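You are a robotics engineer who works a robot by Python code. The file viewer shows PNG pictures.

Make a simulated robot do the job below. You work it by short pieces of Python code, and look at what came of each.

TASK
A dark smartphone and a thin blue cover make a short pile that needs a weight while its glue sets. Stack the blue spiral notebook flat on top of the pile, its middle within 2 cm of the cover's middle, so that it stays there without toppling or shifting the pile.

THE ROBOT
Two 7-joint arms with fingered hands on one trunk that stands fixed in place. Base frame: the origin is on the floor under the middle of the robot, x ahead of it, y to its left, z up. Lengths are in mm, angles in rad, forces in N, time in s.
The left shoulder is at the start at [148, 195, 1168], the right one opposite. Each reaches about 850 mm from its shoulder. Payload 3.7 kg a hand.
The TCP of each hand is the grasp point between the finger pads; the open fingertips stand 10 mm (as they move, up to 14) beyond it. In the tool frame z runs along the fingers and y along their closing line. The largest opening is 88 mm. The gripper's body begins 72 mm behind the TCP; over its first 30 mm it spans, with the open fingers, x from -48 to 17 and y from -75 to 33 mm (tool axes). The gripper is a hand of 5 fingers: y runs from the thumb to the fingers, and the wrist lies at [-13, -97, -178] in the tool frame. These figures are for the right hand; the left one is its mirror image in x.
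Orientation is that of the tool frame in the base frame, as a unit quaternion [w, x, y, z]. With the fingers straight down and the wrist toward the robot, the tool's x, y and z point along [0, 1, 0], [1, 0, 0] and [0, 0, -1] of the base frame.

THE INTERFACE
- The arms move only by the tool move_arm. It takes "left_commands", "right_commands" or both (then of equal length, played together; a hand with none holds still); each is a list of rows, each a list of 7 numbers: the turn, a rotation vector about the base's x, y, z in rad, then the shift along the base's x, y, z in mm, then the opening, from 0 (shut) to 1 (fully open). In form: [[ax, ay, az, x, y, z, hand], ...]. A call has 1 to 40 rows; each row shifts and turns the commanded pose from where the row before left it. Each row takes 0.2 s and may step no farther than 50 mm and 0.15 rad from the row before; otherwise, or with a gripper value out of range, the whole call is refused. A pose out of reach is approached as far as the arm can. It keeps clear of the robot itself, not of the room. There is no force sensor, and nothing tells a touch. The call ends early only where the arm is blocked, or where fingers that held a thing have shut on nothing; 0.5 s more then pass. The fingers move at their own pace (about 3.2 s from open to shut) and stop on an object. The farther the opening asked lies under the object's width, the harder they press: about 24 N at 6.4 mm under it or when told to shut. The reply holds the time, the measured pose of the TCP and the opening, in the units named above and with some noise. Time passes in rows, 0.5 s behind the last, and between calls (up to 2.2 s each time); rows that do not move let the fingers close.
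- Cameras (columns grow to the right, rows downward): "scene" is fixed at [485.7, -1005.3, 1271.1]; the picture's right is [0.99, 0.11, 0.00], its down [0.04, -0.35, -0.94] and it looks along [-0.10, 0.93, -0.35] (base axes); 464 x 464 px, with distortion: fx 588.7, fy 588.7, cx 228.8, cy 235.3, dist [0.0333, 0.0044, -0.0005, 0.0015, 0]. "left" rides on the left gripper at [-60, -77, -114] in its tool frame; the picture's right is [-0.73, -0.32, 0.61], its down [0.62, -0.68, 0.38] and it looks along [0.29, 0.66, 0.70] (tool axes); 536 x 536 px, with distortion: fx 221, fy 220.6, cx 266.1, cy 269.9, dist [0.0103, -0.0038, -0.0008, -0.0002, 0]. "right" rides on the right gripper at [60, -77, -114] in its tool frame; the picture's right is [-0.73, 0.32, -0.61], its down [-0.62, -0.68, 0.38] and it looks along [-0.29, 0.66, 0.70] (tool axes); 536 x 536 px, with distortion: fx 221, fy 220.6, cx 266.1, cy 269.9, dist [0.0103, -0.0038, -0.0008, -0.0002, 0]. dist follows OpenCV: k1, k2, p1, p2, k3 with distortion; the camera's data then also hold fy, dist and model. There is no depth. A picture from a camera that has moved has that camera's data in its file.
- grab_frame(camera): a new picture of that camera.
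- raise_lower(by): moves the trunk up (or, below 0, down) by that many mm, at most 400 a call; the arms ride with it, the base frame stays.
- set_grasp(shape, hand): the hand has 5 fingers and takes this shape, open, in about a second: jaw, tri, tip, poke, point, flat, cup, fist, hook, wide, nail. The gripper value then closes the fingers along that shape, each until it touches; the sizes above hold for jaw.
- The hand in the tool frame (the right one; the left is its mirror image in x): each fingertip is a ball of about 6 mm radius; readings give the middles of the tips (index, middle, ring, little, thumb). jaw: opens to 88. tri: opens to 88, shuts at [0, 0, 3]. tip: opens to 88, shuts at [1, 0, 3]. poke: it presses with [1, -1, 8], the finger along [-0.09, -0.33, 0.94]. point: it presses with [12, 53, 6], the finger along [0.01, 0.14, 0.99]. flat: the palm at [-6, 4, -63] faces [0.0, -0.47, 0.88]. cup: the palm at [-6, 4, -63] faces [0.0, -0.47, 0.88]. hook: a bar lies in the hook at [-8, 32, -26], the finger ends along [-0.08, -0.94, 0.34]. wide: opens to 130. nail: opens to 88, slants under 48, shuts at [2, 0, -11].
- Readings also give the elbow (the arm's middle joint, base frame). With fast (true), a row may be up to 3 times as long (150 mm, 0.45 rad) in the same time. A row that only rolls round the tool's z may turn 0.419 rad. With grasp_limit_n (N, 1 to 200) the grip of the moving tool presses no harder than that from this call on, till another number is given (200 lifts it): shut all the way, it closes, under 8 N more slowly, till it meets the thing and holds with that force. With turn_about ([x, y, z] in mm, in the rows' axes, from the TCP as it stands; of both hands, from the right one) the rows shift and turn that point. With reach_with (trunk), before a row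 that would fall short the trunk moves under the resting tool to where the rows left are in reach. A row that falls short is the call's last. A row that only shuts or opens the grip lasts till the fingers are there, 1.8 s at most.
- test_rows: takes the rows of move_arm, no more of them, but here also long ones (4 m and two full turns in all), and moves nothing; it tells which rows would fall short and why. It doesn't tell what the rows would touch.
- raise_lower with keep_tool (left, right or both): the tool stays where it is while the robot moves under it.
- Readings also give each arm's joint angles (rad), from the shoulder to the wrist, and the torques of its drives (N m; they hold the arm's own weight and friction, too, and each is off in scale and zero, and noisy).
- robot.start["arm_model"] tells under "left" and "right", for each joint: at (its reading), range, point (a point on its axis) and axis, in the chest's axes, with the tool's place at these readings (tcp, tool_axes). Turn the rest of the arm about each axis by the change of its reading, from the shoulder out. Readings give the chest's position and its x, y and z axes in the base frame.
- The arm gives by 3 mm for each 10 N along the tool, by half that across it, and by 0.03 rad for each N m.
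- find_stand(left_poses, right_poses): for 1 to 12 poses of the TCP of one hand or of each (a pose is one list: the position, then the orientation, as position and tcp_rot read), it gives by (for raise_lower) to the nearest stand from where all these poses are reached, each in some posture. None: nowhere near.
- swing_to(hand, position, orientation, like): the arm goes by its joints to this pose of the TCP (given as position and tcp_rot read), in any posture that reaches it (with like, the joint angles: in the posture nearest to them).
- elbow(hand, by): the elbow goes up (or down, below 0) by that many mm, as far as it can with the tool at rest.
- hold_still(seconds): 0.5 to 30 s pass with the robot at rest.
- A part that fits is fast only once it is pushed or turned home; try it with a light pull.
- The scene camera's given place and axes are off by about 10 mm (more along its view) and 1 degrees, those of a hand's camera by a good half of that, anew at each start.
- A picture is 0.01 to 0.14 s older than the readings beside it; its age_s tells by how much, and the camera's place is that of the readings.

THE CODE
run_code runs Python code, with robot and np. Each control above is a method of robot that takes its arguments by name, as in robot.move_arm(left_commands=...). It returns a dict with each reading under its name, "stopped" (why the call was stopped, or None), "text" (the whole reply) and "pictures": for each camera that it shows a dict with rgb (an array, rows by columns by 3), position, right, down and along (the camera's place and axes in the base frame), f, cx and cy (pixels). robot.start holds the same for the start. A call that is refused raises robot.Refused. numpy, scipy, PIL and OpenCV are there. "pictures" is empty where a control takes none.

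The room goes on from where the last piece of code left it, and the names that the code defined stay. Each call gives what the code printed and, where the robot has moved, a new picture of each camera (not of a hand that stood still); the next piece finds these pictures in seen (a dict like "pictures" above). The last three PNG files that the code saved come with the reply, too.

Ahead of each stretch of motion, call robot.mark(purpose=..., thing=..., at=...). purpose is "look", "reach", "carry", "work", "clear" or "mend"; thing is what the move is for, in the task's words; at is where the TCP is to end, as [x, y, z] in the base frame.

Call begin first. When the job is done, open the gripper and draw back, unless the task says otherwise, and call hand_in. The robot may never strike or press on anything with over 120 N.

Request:
begin()

```text
The code runs in /workdir/runs/start0.
t: 0.0
left_position: [473.5, 46.5, 1113.0]
left_tcp_rot: [0.0, 0.707, 0.707, 0.0]
left_finger_gap: 87.7
left_shape: jaw
left_fingertips: [[-5.1, 49.8, 2.2], [8.9, 50.3, 2.8], [23.1, 49.4, -0.1], [35.2, 48.4, -16.6], [0.2, -50.6, 1.4]]
left_joint angles: [1.943, 0.536, -1.117, 2.384, 1.269, -2.011, 1.66]
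left_joint torques: [13.02, -0.58, 5.33, -1.36, -0.61, 0.11, -0.05]
left_elbow: [448.1, 340.8, 1191.0]
right_position: [407.3, -437.7, 1180.3]
right_tcp_rot: [0.0, 0.707, 0.707, -0.001]
right_finger_gap: 87.7
right_shape: jaw
right_fingertips: [[5.0, 49.3, 2.1], [-9.2, 49.3, 3.3], [-23.1, 49.9, 0.3], [-35.7, 47.5, -16.7], [0.3, -50.1, 1.4]]
right_joint angles: [0.26, 1.292, 1.066, 2.152, 1.569, -1.955, 0.358]
right_joint torques: [4.87, 15.41, 3.95, -2.02, -0.37, 0.36, -0.01]
right_elbow: [158.5, -520.1, 1101.4]
trunk travel left (down, up): [-189.0, 226.0]
chest position: [129.9, 0.2, 1174.8]
chest axes: [[0.9433, 0.0, -0.3318], [0.0, 1.0, 0.0], [0.3318, 0.0, 0.9433]]
at 0 s; pictures: scene, right, left
```

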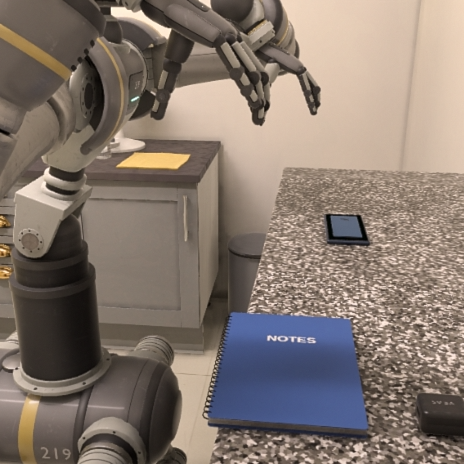

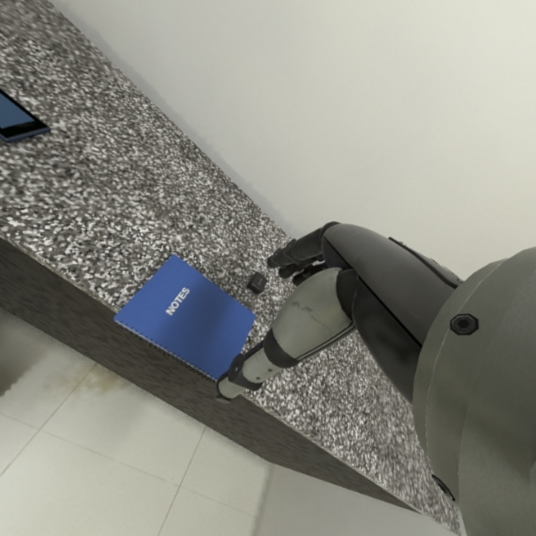

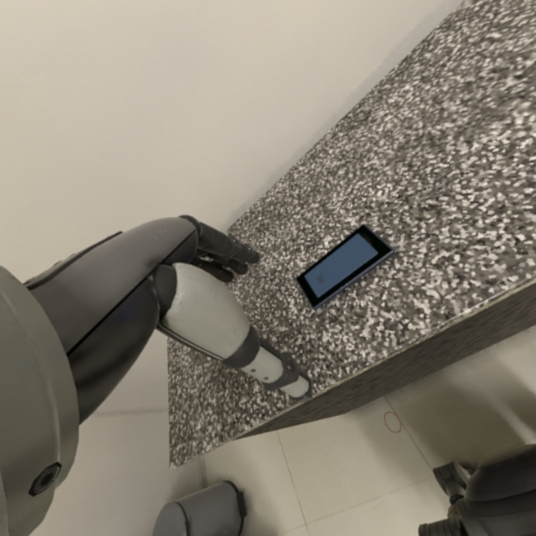

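```python
import cv2, json
from PIL import Image
print(robot.start.keys())
P0=robot.start['pictures']
for k,v in P0.items():
    print(k,{a:(b if a!='rgb' else b.shape) for a,b in v.items()})
    Image.fromarray(v['rgb']).resize((v['rgb'].shape[1]*3,v['rgb'].shape[0]*3),Image.BICUBIC).save(f'{k}0.png')
print(robot.start['arm_model'])
print(robot.start['text'])
```

```text
dict_keys(['stopped', 'text', 't', 'left_position', 'left_tcp_rot', 'left_finger_gap', 'left_shape', 'left_fingertips', 'left_joint angles', 'left_joint torques', 'left_elbow', 'right_position', 'right_tcp_rot', 'right_finger_gap', 'right_shape', 'right_fingertips', 'right_joint angles', 'right_joint torques', 'right_elbow', 'trunk travel left (down, up)', 'chest position', 'chest axes', 'pictures', 'arm_model'])
scene {'position': array([  485.7, -1005.3,  1271.1]), 'right': array([0.9938, 0.1109, 0.    ]), 'down': array([ 0.0391, -0.3509, -0.9356]), 'along': array([-0.1037,  0.9298, -0.3531]), 'f': 588.7, 'cx': 228.8, 'cy': 235.3, 'fy': 588.7, 'dist': array([ 0.0333,  0.0044, -0.0005,  0.0015,  0.    ]), 'model': 'radial', 'age_s': 0.029, 'rgb': (464, 464, 3)}
right {'position': array([ 331.1, -378.6, 1295.1]), 'right': array([ 0.323 , -0.7266,  0.6064]), 'down': array([-0.6816, -0.623 , -0.3837]), 'along': array([ 0.6566, -0.2894, -0.6965]), 'f': 221.0, 'cx': 266.1, 'cy': 269.9, 'fy': 220.6, 'dist': array([ 0.0103, -0.0038, -0.0008, -0.0002,  0.    ]), 'model': 'radial', 'age_s': 0.036, 'rgb': (536, 536, 3)}
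left {'position': array([ 394.4,  -14.1, 1226.2]), 'right': array([-0.3238, -0.7258, -0.6069]), 'down': array([-0.6813,  0.624 , -0.3828]), 'along': array([ 0.6565,  0.2895, -0.6965]), 'f': 221.0, 'cx': 266.1, 'cy': 269.9, 'fy': 220.6, 'dist': array([ 0.0103, -0.0038, -0.0008, -0.0002,  0.    ]), 'model': 'radial', 'age_s': 0.037, 'rgb': (536, 536, 3)}
{'left': {'at': [1.94238, 0.53529, -1.11631, 2.38395, 1.26798, -2.0101, 1.65981], 'range': [[-1.15192, 2.96706], [-0.40143, 2.56563], [-2.56563, 2.56563], [0.03491, 2.51327], [-2.86234, 2.86234], [-2.00713, 2.00713], [-3.00197, 3.00197]], 'point': [[20.0, 125.0, 0.0], [20.0, 195.0, 0.0], [100.0, 245.9, 31.2], [294.7, 341.6, 121.2], [277.9, 246.6, 156.8], [194.7, 58.3, 192.0], [240.5, 58.3, 161.5]], 'axis': [[0.0, -1.0, 0.0], [-0.3632, 0.0, 0.9317], [-0.8014, -0.5101, -0.3124], [0.5349, -0.3776, -0.7558], [0.3984, 0.9016, -0.1685], [-0.5517, 0.0887, -0.8293], [-0.8326, -0.0002, 0.5538]], 'slides': [False, False, False, False, False, False, False], 'tcp': [345.1, 45.7, 56.4], 'tool_axes': [[-0.0003, 1.0, 0.0], [0.9434, 0.0002, 0.3317], [0.3317, 0.0001, -0.9434]]}, 'right': {'at': [0.2604, 1.29067, 1.06709, 2.15199, 1.5687, -1.95459, 0.35832], 'range': [[-1.15192, 2.96706], [-0.40143, 2.56563], [-2.56563, 2.56563], [0.03491, 2.51327], [-2.86234, 2.86234], [-2.00713, 2.00713], [-3.00197, 3.00197]], 'point': [[20.0, -125.0, 0.0], [20.0, -195.0, 0.0], [27.1, -291.0, -26.7], [51.2, -522.1, -60.8], [73.7, -518.2, 39.4], [109.2, -450.3, 233.8], [155.0, -450.3, 203.3]], 'axis': [[0.0, -1.0, 0.0], [-0.9663, 0.0, -0.2575], [0.0712, -0.961, -0.2671], [-0.9657, -0.1334, 0.2228], [0.1697, 0.3253, 0.9303], [0.1945, -0.9364, 0.2919], [0.8322, 0.0001, -0.5544]], 'slides': [False, False, False, False, False, False, False], 'tcp': [259.5, -437.7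, 98.0], 'tool_axes': [[-0.0001, 1.0, -0.0001], [0.9436, 0.0001, 0.331], [0.331, 0.0, -0.9436]]}}
t: 0.0
left_position: [473.5, 46.5, 1113.0]
left_tcp_rot: [0.0, 0.707, 0.707, 0.0]
left_finger_gap: 87.7
left_shape: jaw
left_fingertips: [[-5.1, 49.8, 2.2], [8.9, 50.3, 2.8], [23.1, 49.4, -0.1], [35.2, 48.4, -16.6], [0.2, -50.6, 1.4]]
left_joint angles: [1.943, 0.536, -1.117, 2.384, 1.269, -2.011, 1.66]
left_joint torques: [13.02, -0.58, 5.33, -1.36, -0.61, 0.11, -0.05]
left_elbow: [448.1, 340.8, 1191.0]
right_position: [407.3, -437.7, 1180.3]
right_tcp_rot: [0.0, 0.707, 0.707, -0.001]
right_finger_gap: 87.7
right_shape: jaw
right_fingertips: [[5.0, 49.3, 2.1], [-9.2, 49.3, 3.3], [-23.1, 49.9, 0.3], [-35.7, 47.5, -16.7], [0.3, -50.1, 1.4]]
right_joint angles: [0.26, 1.292, 1.066, 2.152, 1.569, -1.955, 0.358]
right_joint torques: [4.87, 15.41, 3.95, -2.02, -0.37, 0.36, -0.01]
right_elbow: [158.5, -520.1, 1101.4]
trunk travel left (down, up): [-189.0, 226.0]
chest position: [129.9, 0.2, 1174.8]
chest axes: [[0.9433, 0.0, -0.3318], [0.0, 1.0, 0.0], [0.3318, 0.0, 0.9433]]
at 0 s; pictures: scene0.png, right0.png, left0.png
```

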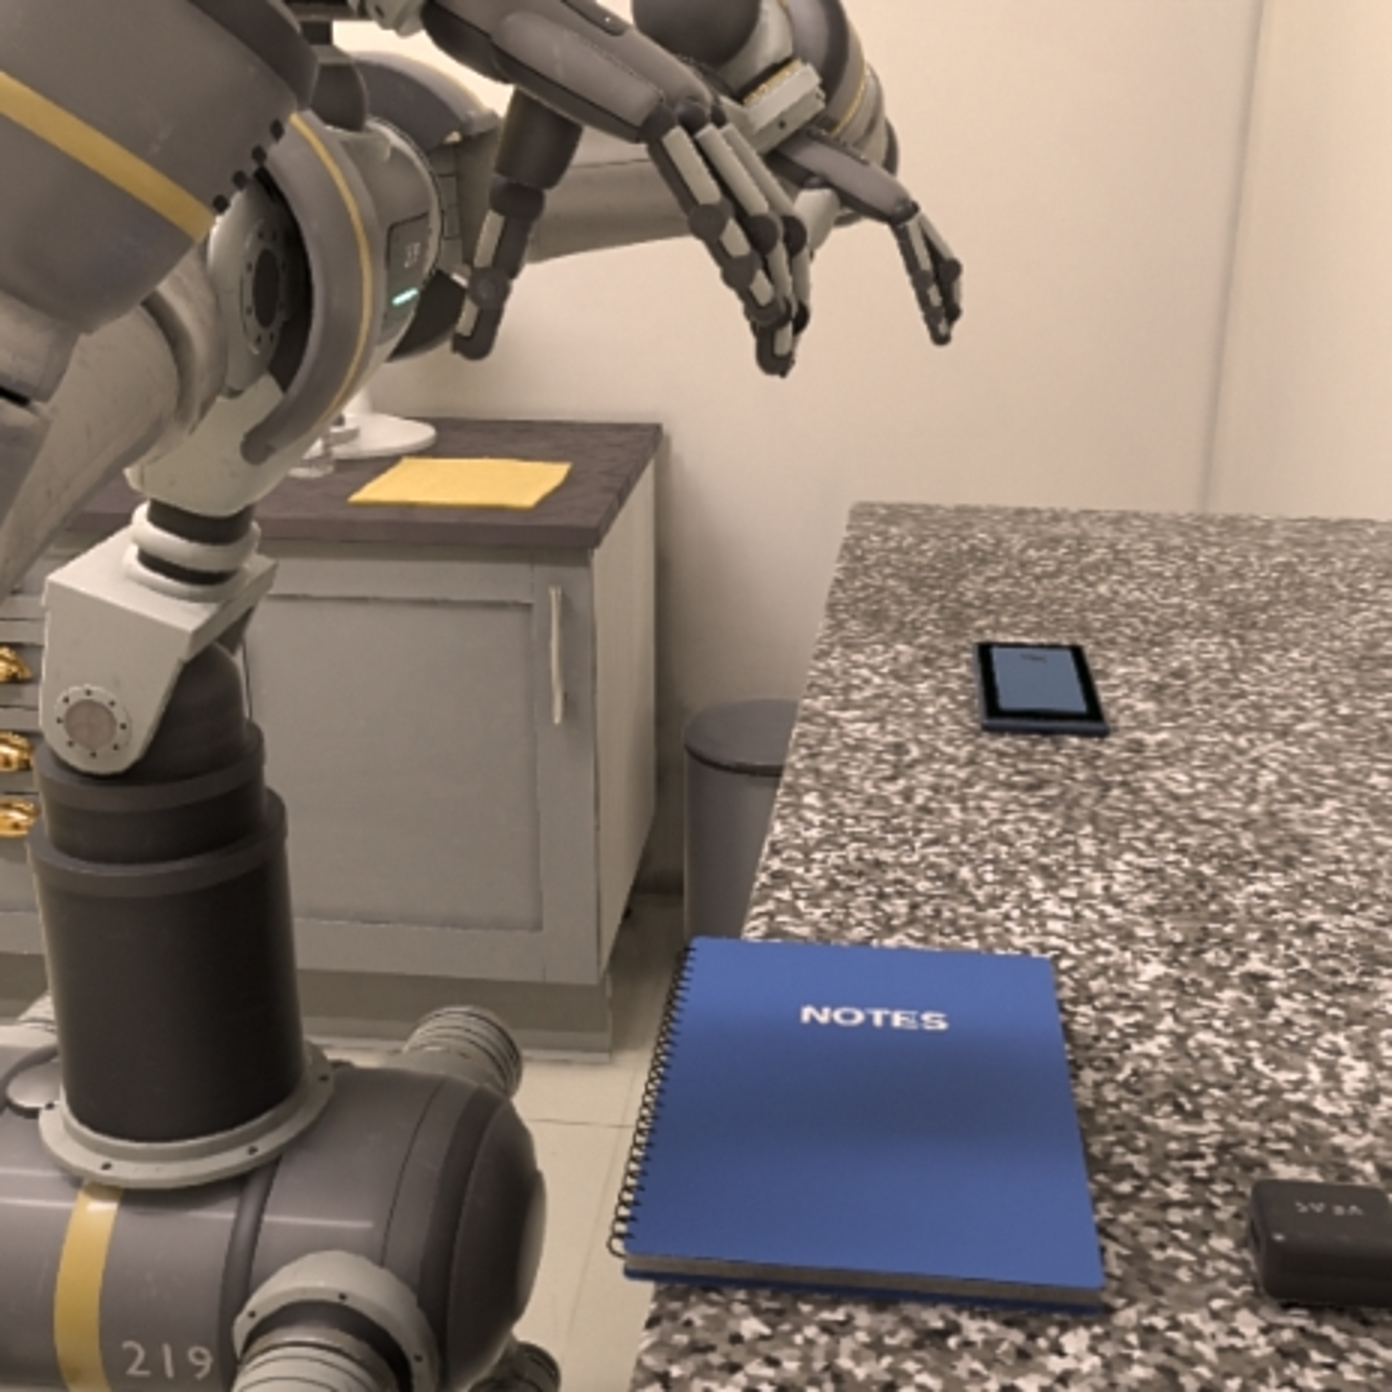

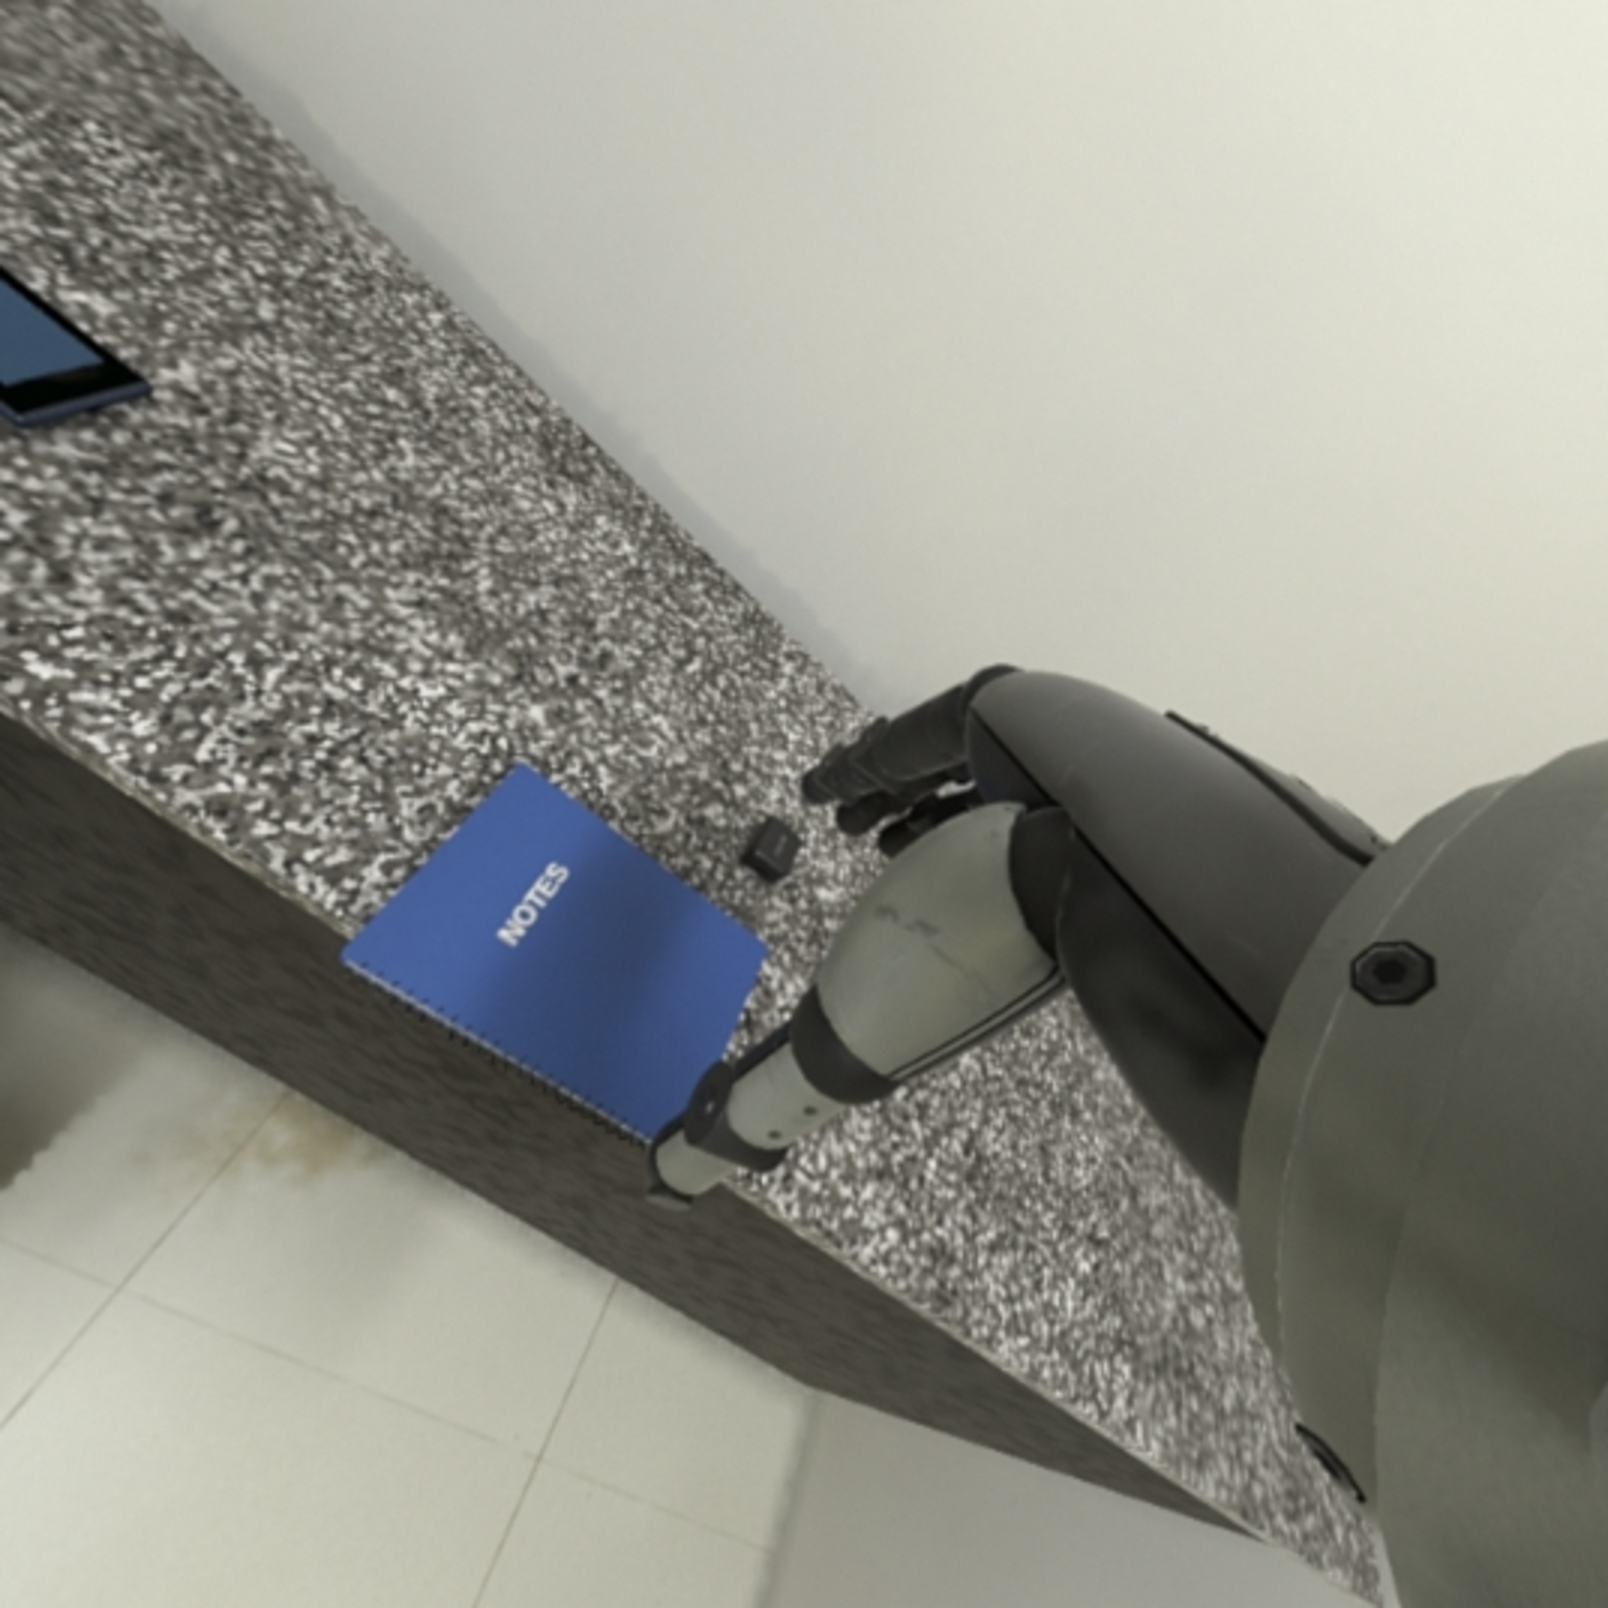

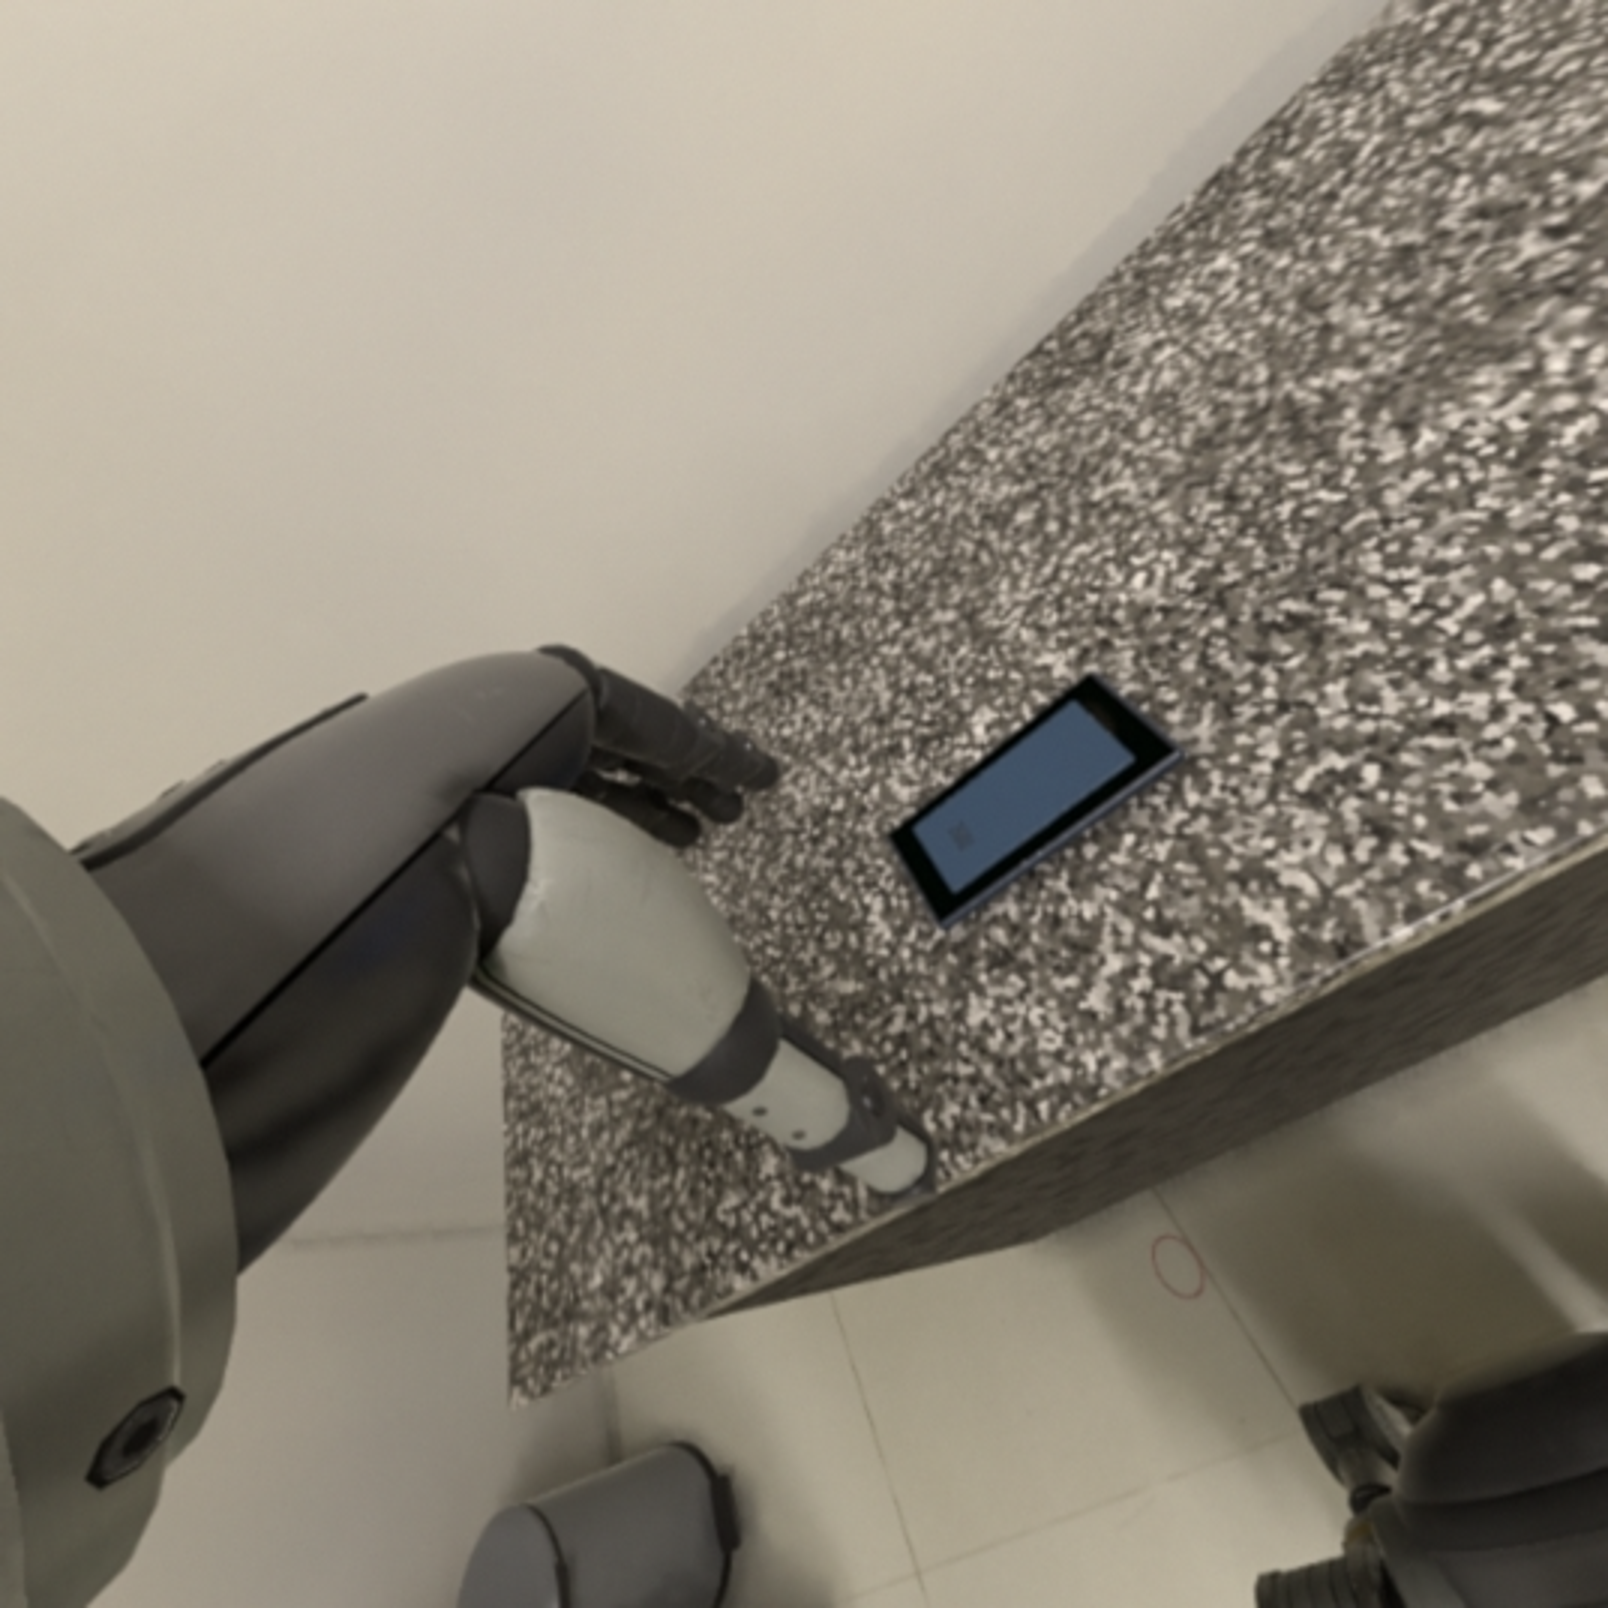

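```python
from scipy.spatial.transform import Rotation as Rot
def avg(cam,n=6):
    ims=[];ps=[]
    for i in range(n):
        r=robot.grab_frame(camera=cam); p=r['pictures'][cam]; ims.append(p['rgb'].astype(float)); ps.append(p)
    q=dict(ps[-1]); q['rgb']=np.mean(ims,0).round().astype(np.uint8)
    for k in ['position','right','down','along']:
        q[k]=np.mean([np.array(p[k]) for p in ps],0)
    return q
def Kof(p): return np.array([[p['f'],0,p['cx']],[0,p.get('fy',p['f']),p['cy']],[0,0,1.]])
def Rof(p):
    R=np.array([p['right'],p['down'],p['along']],float); u,s,vt=np.linalg.svd(R); return u@vt
def ray(p,uv):
    n=cv2.undistortPoints(np.array([[uv]],float),Kof(p),np.array(p['dist'],float))[0,0]
    d=Rof(p).T@np.array([n[0],n[1],1.]); return np.array(p['position'],float),d/np.linalg.norm(d)
def onz(p,uv,z):
    o,d=ray(p,uv); return o+d*(z-o[2])/d[2]
def proj(p,X):
    X=np.atleast_2d(np.array(X,float)); Xc=(X-np.array(p['position']))@Rof(p).T
    return cv2.projectPoints(Xc,np.zeros(3),np.zeros(3),Kof(p),np.array(p['dist'],float))[0][:,0]
def tri(obs):
    A=np.zeros((3,3));b=np.zeros(3);rs=[]
    for p,uv in obs:
        o,d=ray(p,uv);M=np.eye(3)-np.outer(d,d);A+=M;b+=M@o;rs.append((o,M))
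    X=np.linalg.solve(A,b); return X,[round(np.linalg.norm(M@(X-o)),1) for o,M in rs]
def crop(p,x0,y0,x1,y1,s,name,pts=None,gamma=1.0,grid=10):
    im=p['rgb'][y0:y1,x0:x1]
    im=(255*(im/255.)**gamma).astype(np.uint8)
    im=cv2.resize(im,None,fx=s,fy=s,interpolation=cv2.INTER_CUBIC).copy()
    for x in range((x0//grid+1)*grid,x1,grid):
        X=int((x-x0+.5)*s); cv2.line(im,(X,0),(X,8),(255,255,0),1); cv2.putText(im,str(x),(X-12,20),0,.4,(255,255,0),1)
    for y in range((y0//grid+1)*grid,y1,grid):
        Y=int((y-y0+.5)*s); cv2.line(im,(0,Y),(8,Y),(255,255,0),1); cv2.putText(im,str(y),(10,Y+4),0,.4,(255,255,0),1)
    if pts is not None:
        for u,v in pts:
            cv2.circle(im,(int((u-x0+.5)*s),int((v-y0+.5)*s)),3,(255,0,0),-1)
    Image.fromarray(im).save(name)
np.set_printoptions(precision=3,suppress=True)
S0=avg('scene');R0=avg('right');L0=avg('left')
crop(S0,310,200,385,255,14,'a.png',gamma=.6)
crop(L0,285,215,405,320,10,'b.png',gamma=.6)
crop(S0,190,300,385,450,7,'c.png',gamma=.7)
print(R0['position'],L0['position'])
```

```text
[ 331.1 -378.6 1295.1] [ 394.4  -14.1 1226.2]
at 0 s; pictures: a.png, b.png, c.png
```

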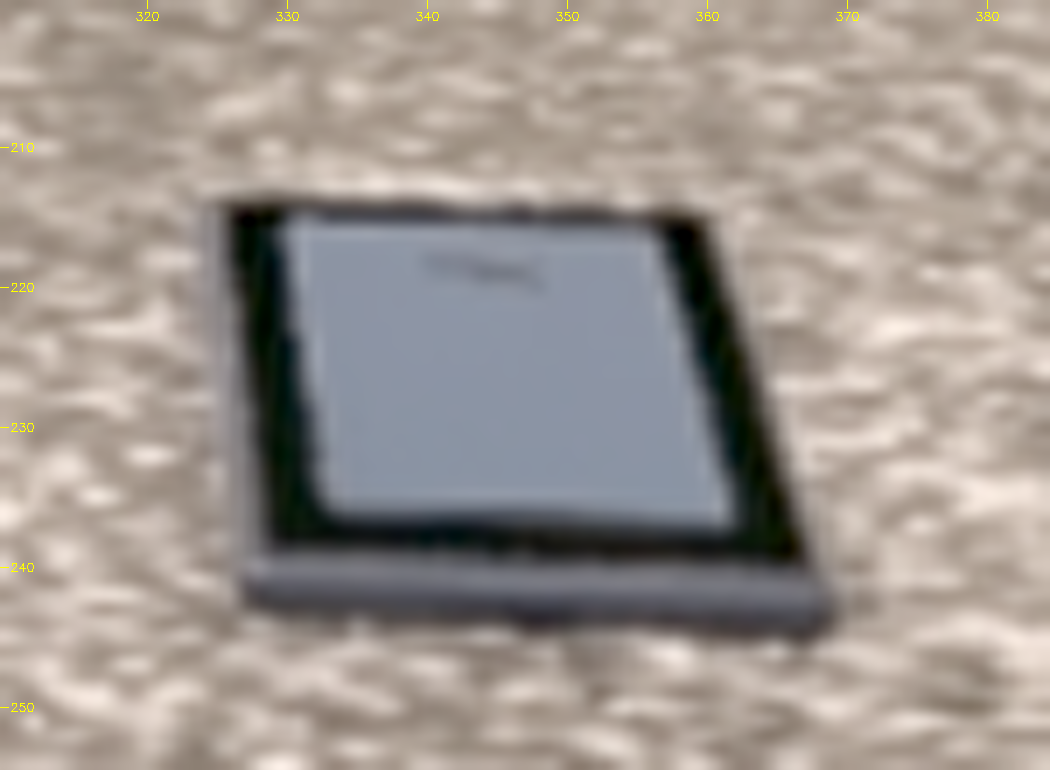

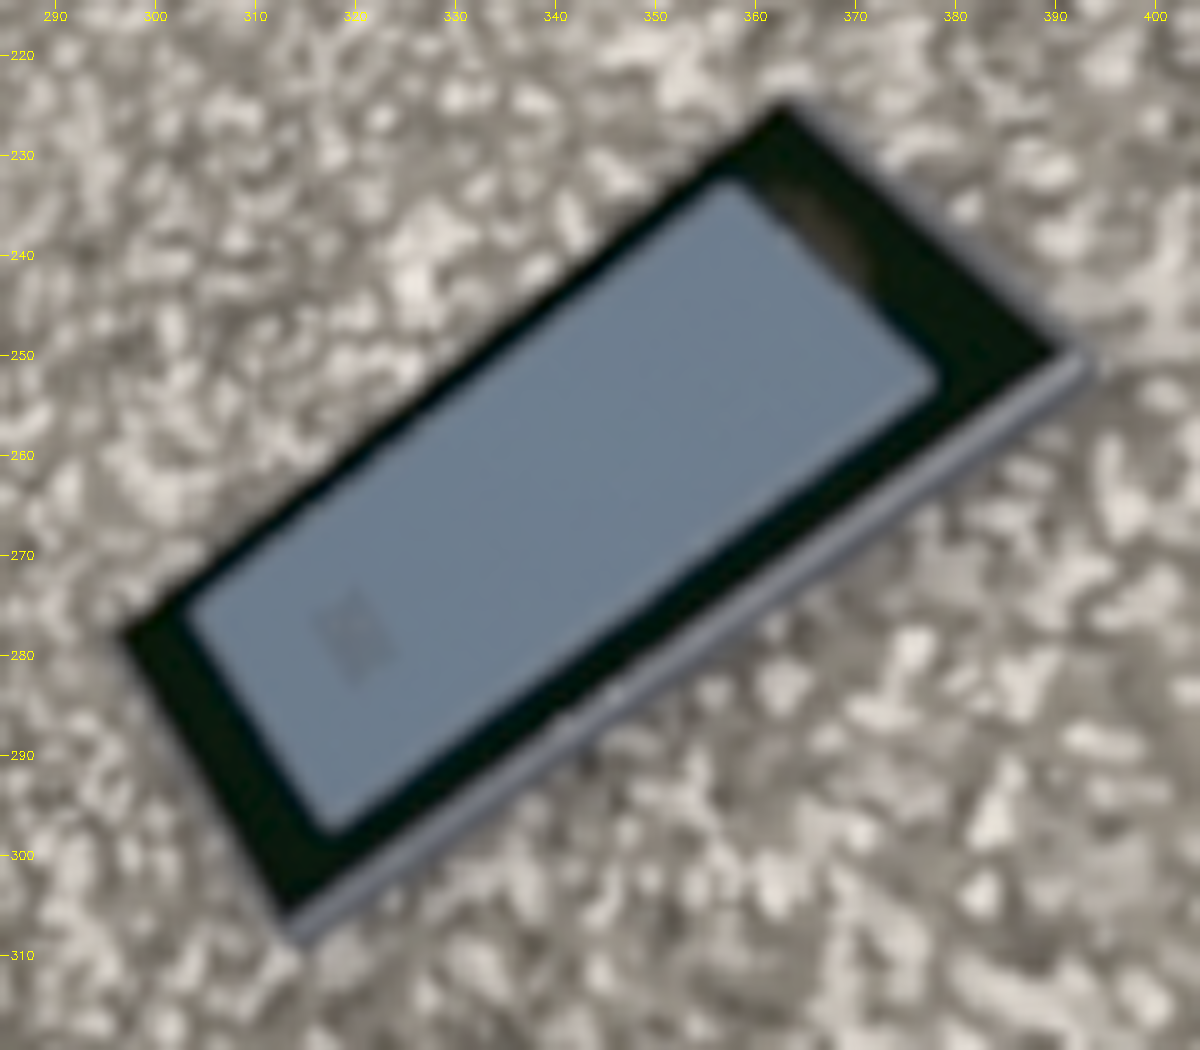

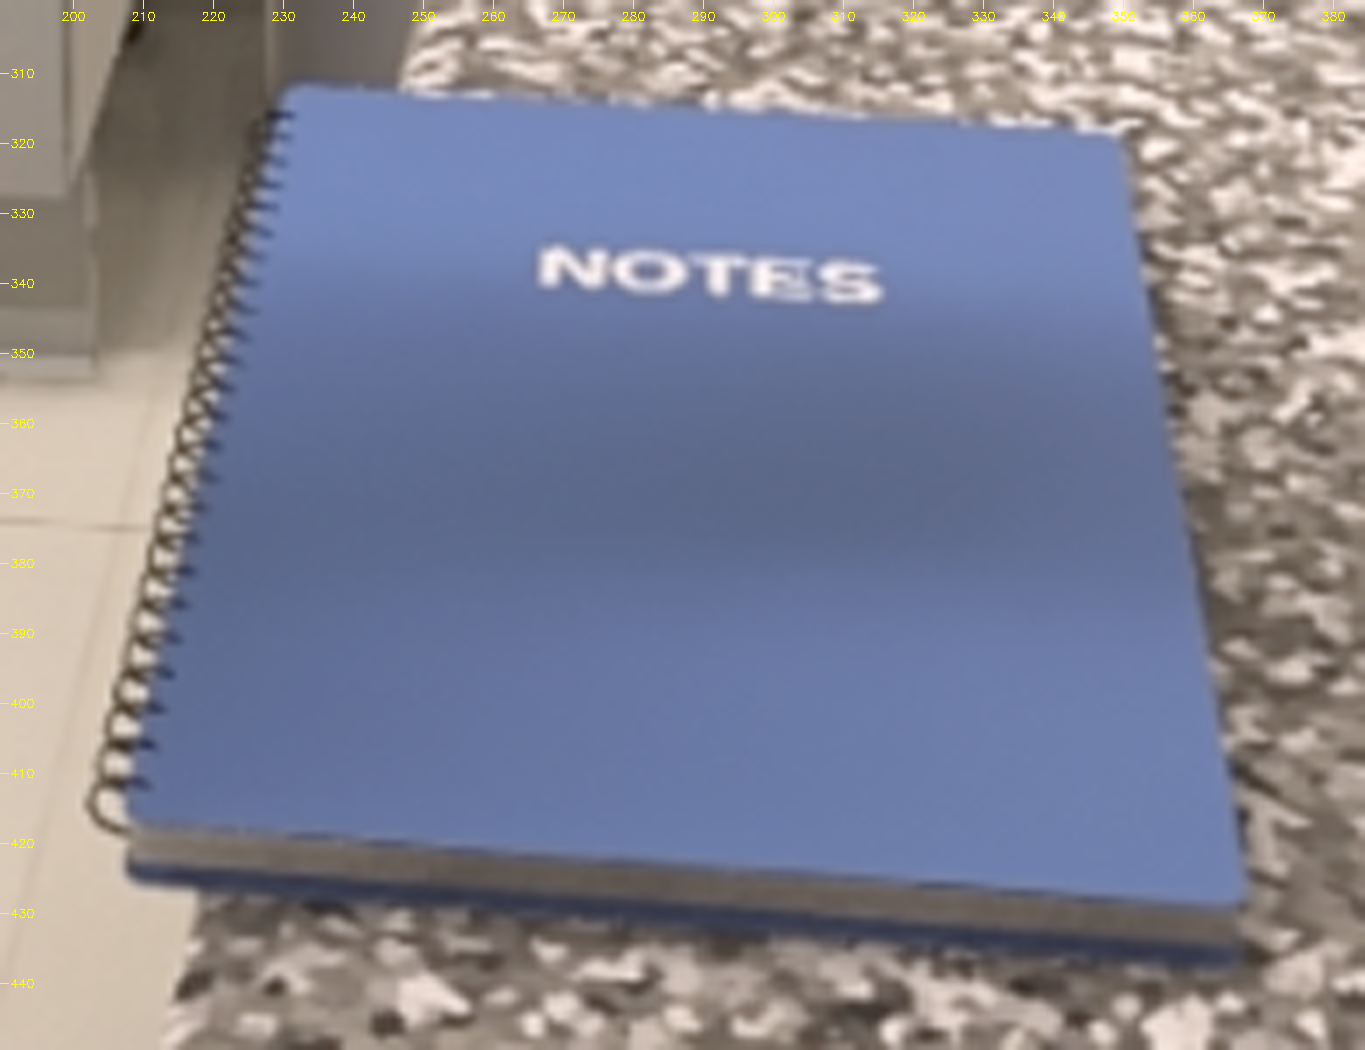

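```python
crop(R0,100,240,280,410,7,'a.png',gamma=.7)
crop(R0,0,80,70,155,14,'b.png',gamma=.6)
# cover corners: far-left(y+, x-), far-right(y+,x+), near-right(y-,x+), near-left
cs=[(329.6,215.0),(356.4,215.7),(362.3,237.3),(332.6,236.2)]
cl=[(317.5,298.5),(302.8,275.6),(357.3,231.8),(378.8,252.4)]
for a,b in zip(cs,cl): print('cover',tri([(S0,a),(L0,b)]))
ps=[(325.6,213.7),(360,214.8),(367.3,239.8),(328.6,238.6)]
pl=[(313.0,306.5),(296.2,278),(363,224.5),(390.8,249.5)]
for a,b in zip(ps,pl): print('phone',tri([(S0,a),(L0,b)]))
ns=[(230.4,311.5),(350.3,318.8),(367.7,429.0),(207.3,417.0)]
nr=[(113.2,318.5),(173,253.3),(255.8,315.8)]
for a,b in zip(ns,nr): print('nb',tri([(S0,a),(R0,b)]))
```

```text
cover (array([560.511,  54.807, 919.168]), [np.float64(3.9), np.float64(3.9)])
cover (array([610.051,  54.81 , 920.553]), [np.float64(4.8), np.float64(4.8)])
cover (array([610.785, -55.011, 919.457]), [np.float64(5.5), np.float64(5.5)])
cover (array([561.161, -55.051, 918.471]), [np.float64(4.7), np.float64(4.7)])
phone (array([554.302,  67.867, 917.389]), [np.float64(4.5), np.float64(4.5)])
phone (array([617.491,  67.763, 917.908]), [np.float64(4.2), np.float64(4.2)])
phone (array([616.5  , -68.284, 919.517]), [np.float64(4.1), np.float64(4.1)])
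phone (array([553.802, -68.3  , 918.706]), [np.float64(4.7), np.float64(4.7)])
nb (array([ 417.184, -356.111,  923.898]), [np.float64(2.0), np.float64(2.0)])
nb (array([ 562.754, -353.212,  920.73 ]), [np.float64(0.4), np.float64(0.4)])
nb (array([ 562.195, -557.713,  920.942]), [np.float64(1.1), np.float64(1.1)])
at 0 s; pictures: a.png, b.png
```

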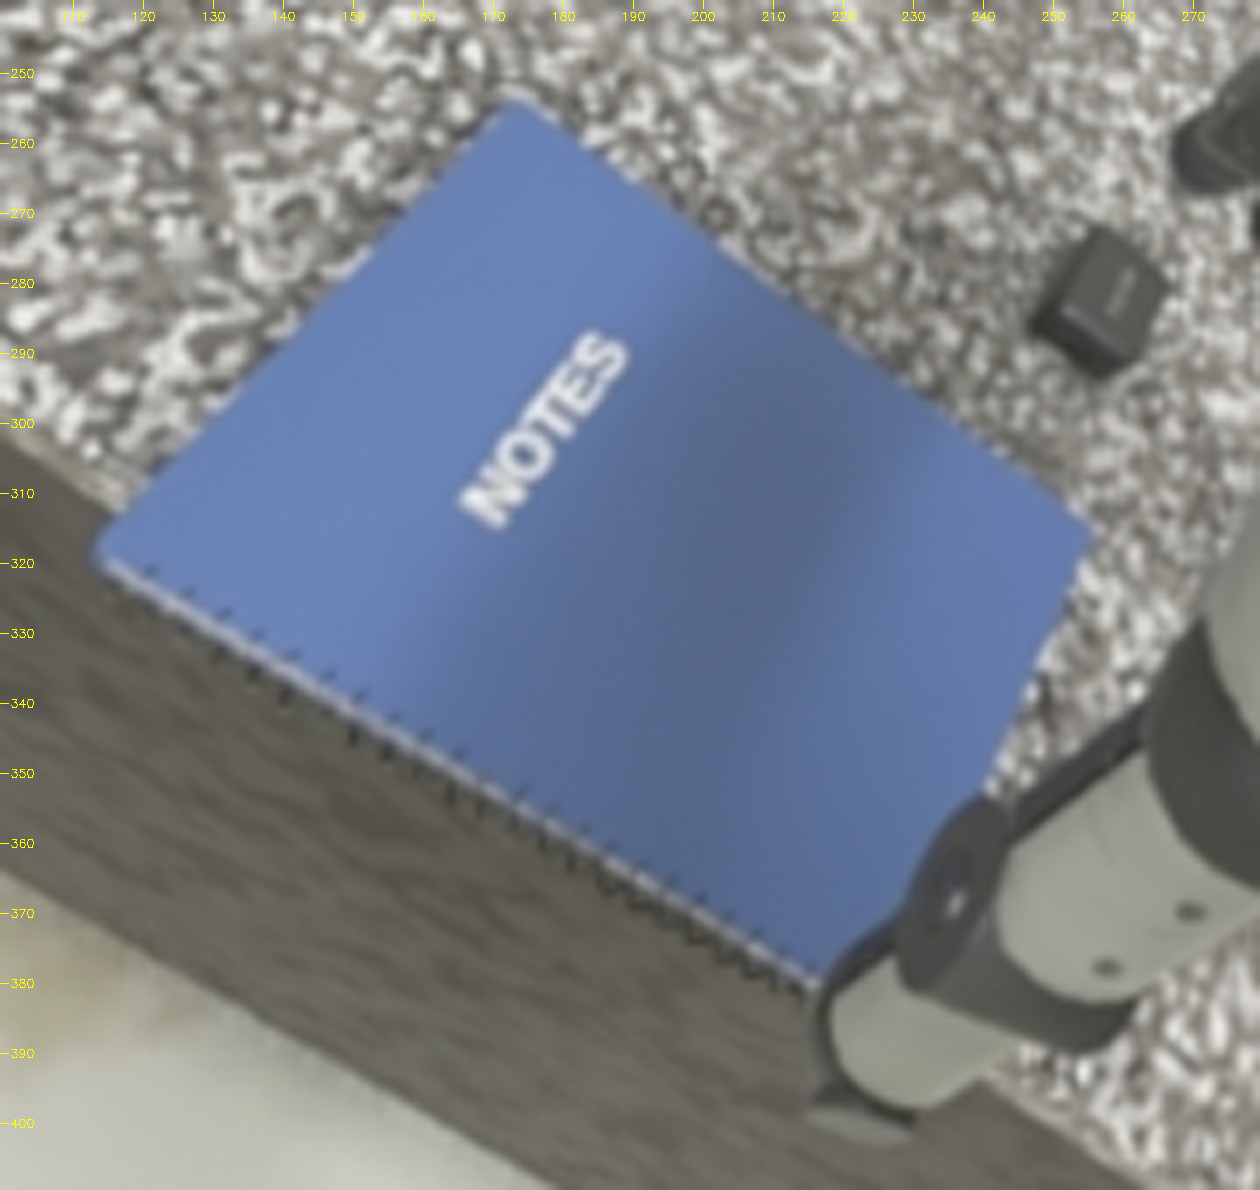

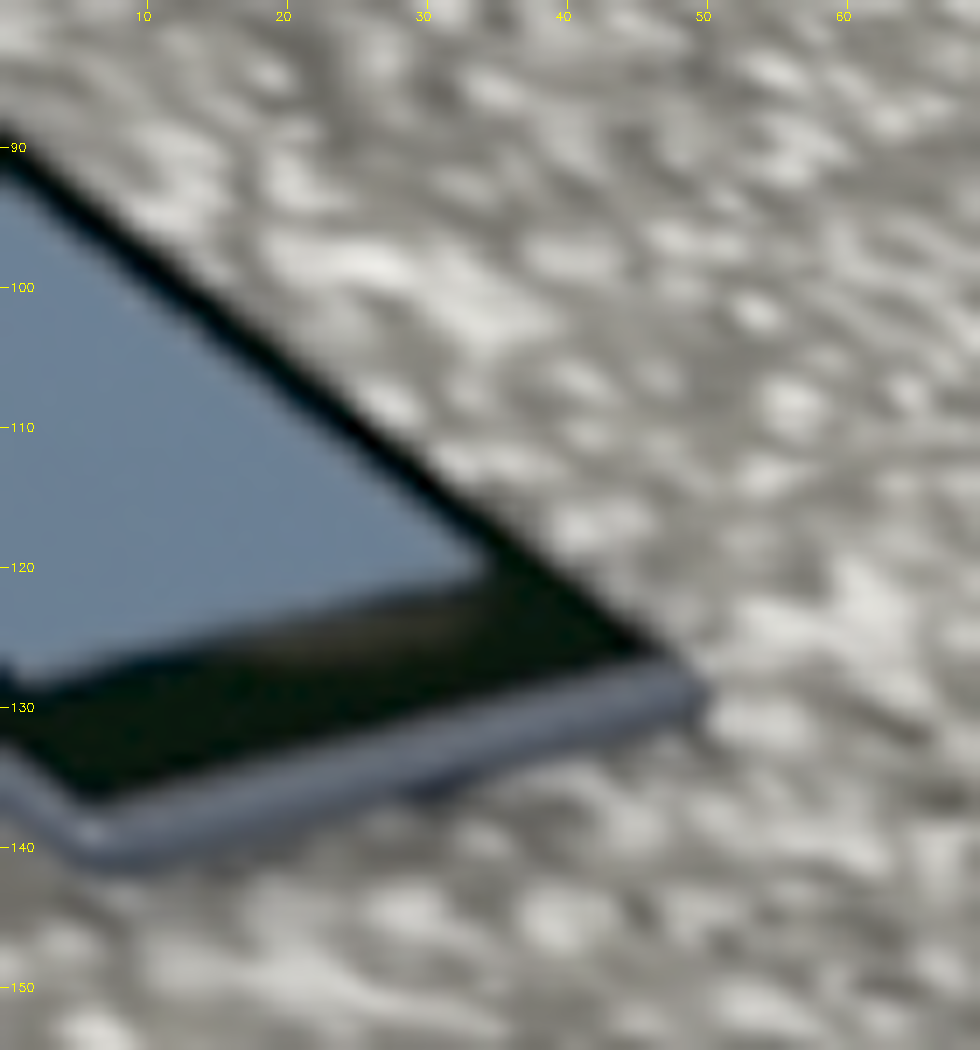

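```python
def rect(p,z,x0,x1,y0,y1,res=1.0):
    xs=np.arange(x1,x0,-res); ys=np.arange(y1,y0,-res)
    X,Y=np.meshgrid(xs,ys,indexing='ij')
    Pw=np.stack([X,Y,np.full_like(X,z,dtype=float)],-1).reshape(-1,3)
    uv=projf(p,Pw).reshape(len(xs),len(ys),2).astype(np.float32)
    return cv2.remap(p['rgb'],uv[...,0],uv[...,1],cv2.INTER_CUBIC)
def projf(p,X):
    Xc=(np.atleast_2d(X)-np.array(p['position']))@Rof(p).T
    zc=np.maximum(Xc[:,2],1e-3); x=Xc[:,0]/zc;y=Xc[:,1]/zc
    k1,k2,p1,p2,k3=p['dist']; r2=np.minimum(x*x+y*y,4); f=1+k1*r2+k2*r2*r2
    xd=x*f+2*p1*x*y+p2*(r2+2*x*x); yd=y*f+p1*(r2+2*y*y)+2*p2*x*y
    return np.stack([p['f']*xd+p['cx'],p['fy']*yd+p['cy']],-1)
ims=[rect(p,910,380,800,-750,650) for p in (S0,R0,L0)]
Image.fromarray(np.vstack(ims)).save('a.png')
crop(S0,110,0,340,140,6,'b.png',gamma=.7)
```

```text
at 0 s; pictures: a.png, b.png
```

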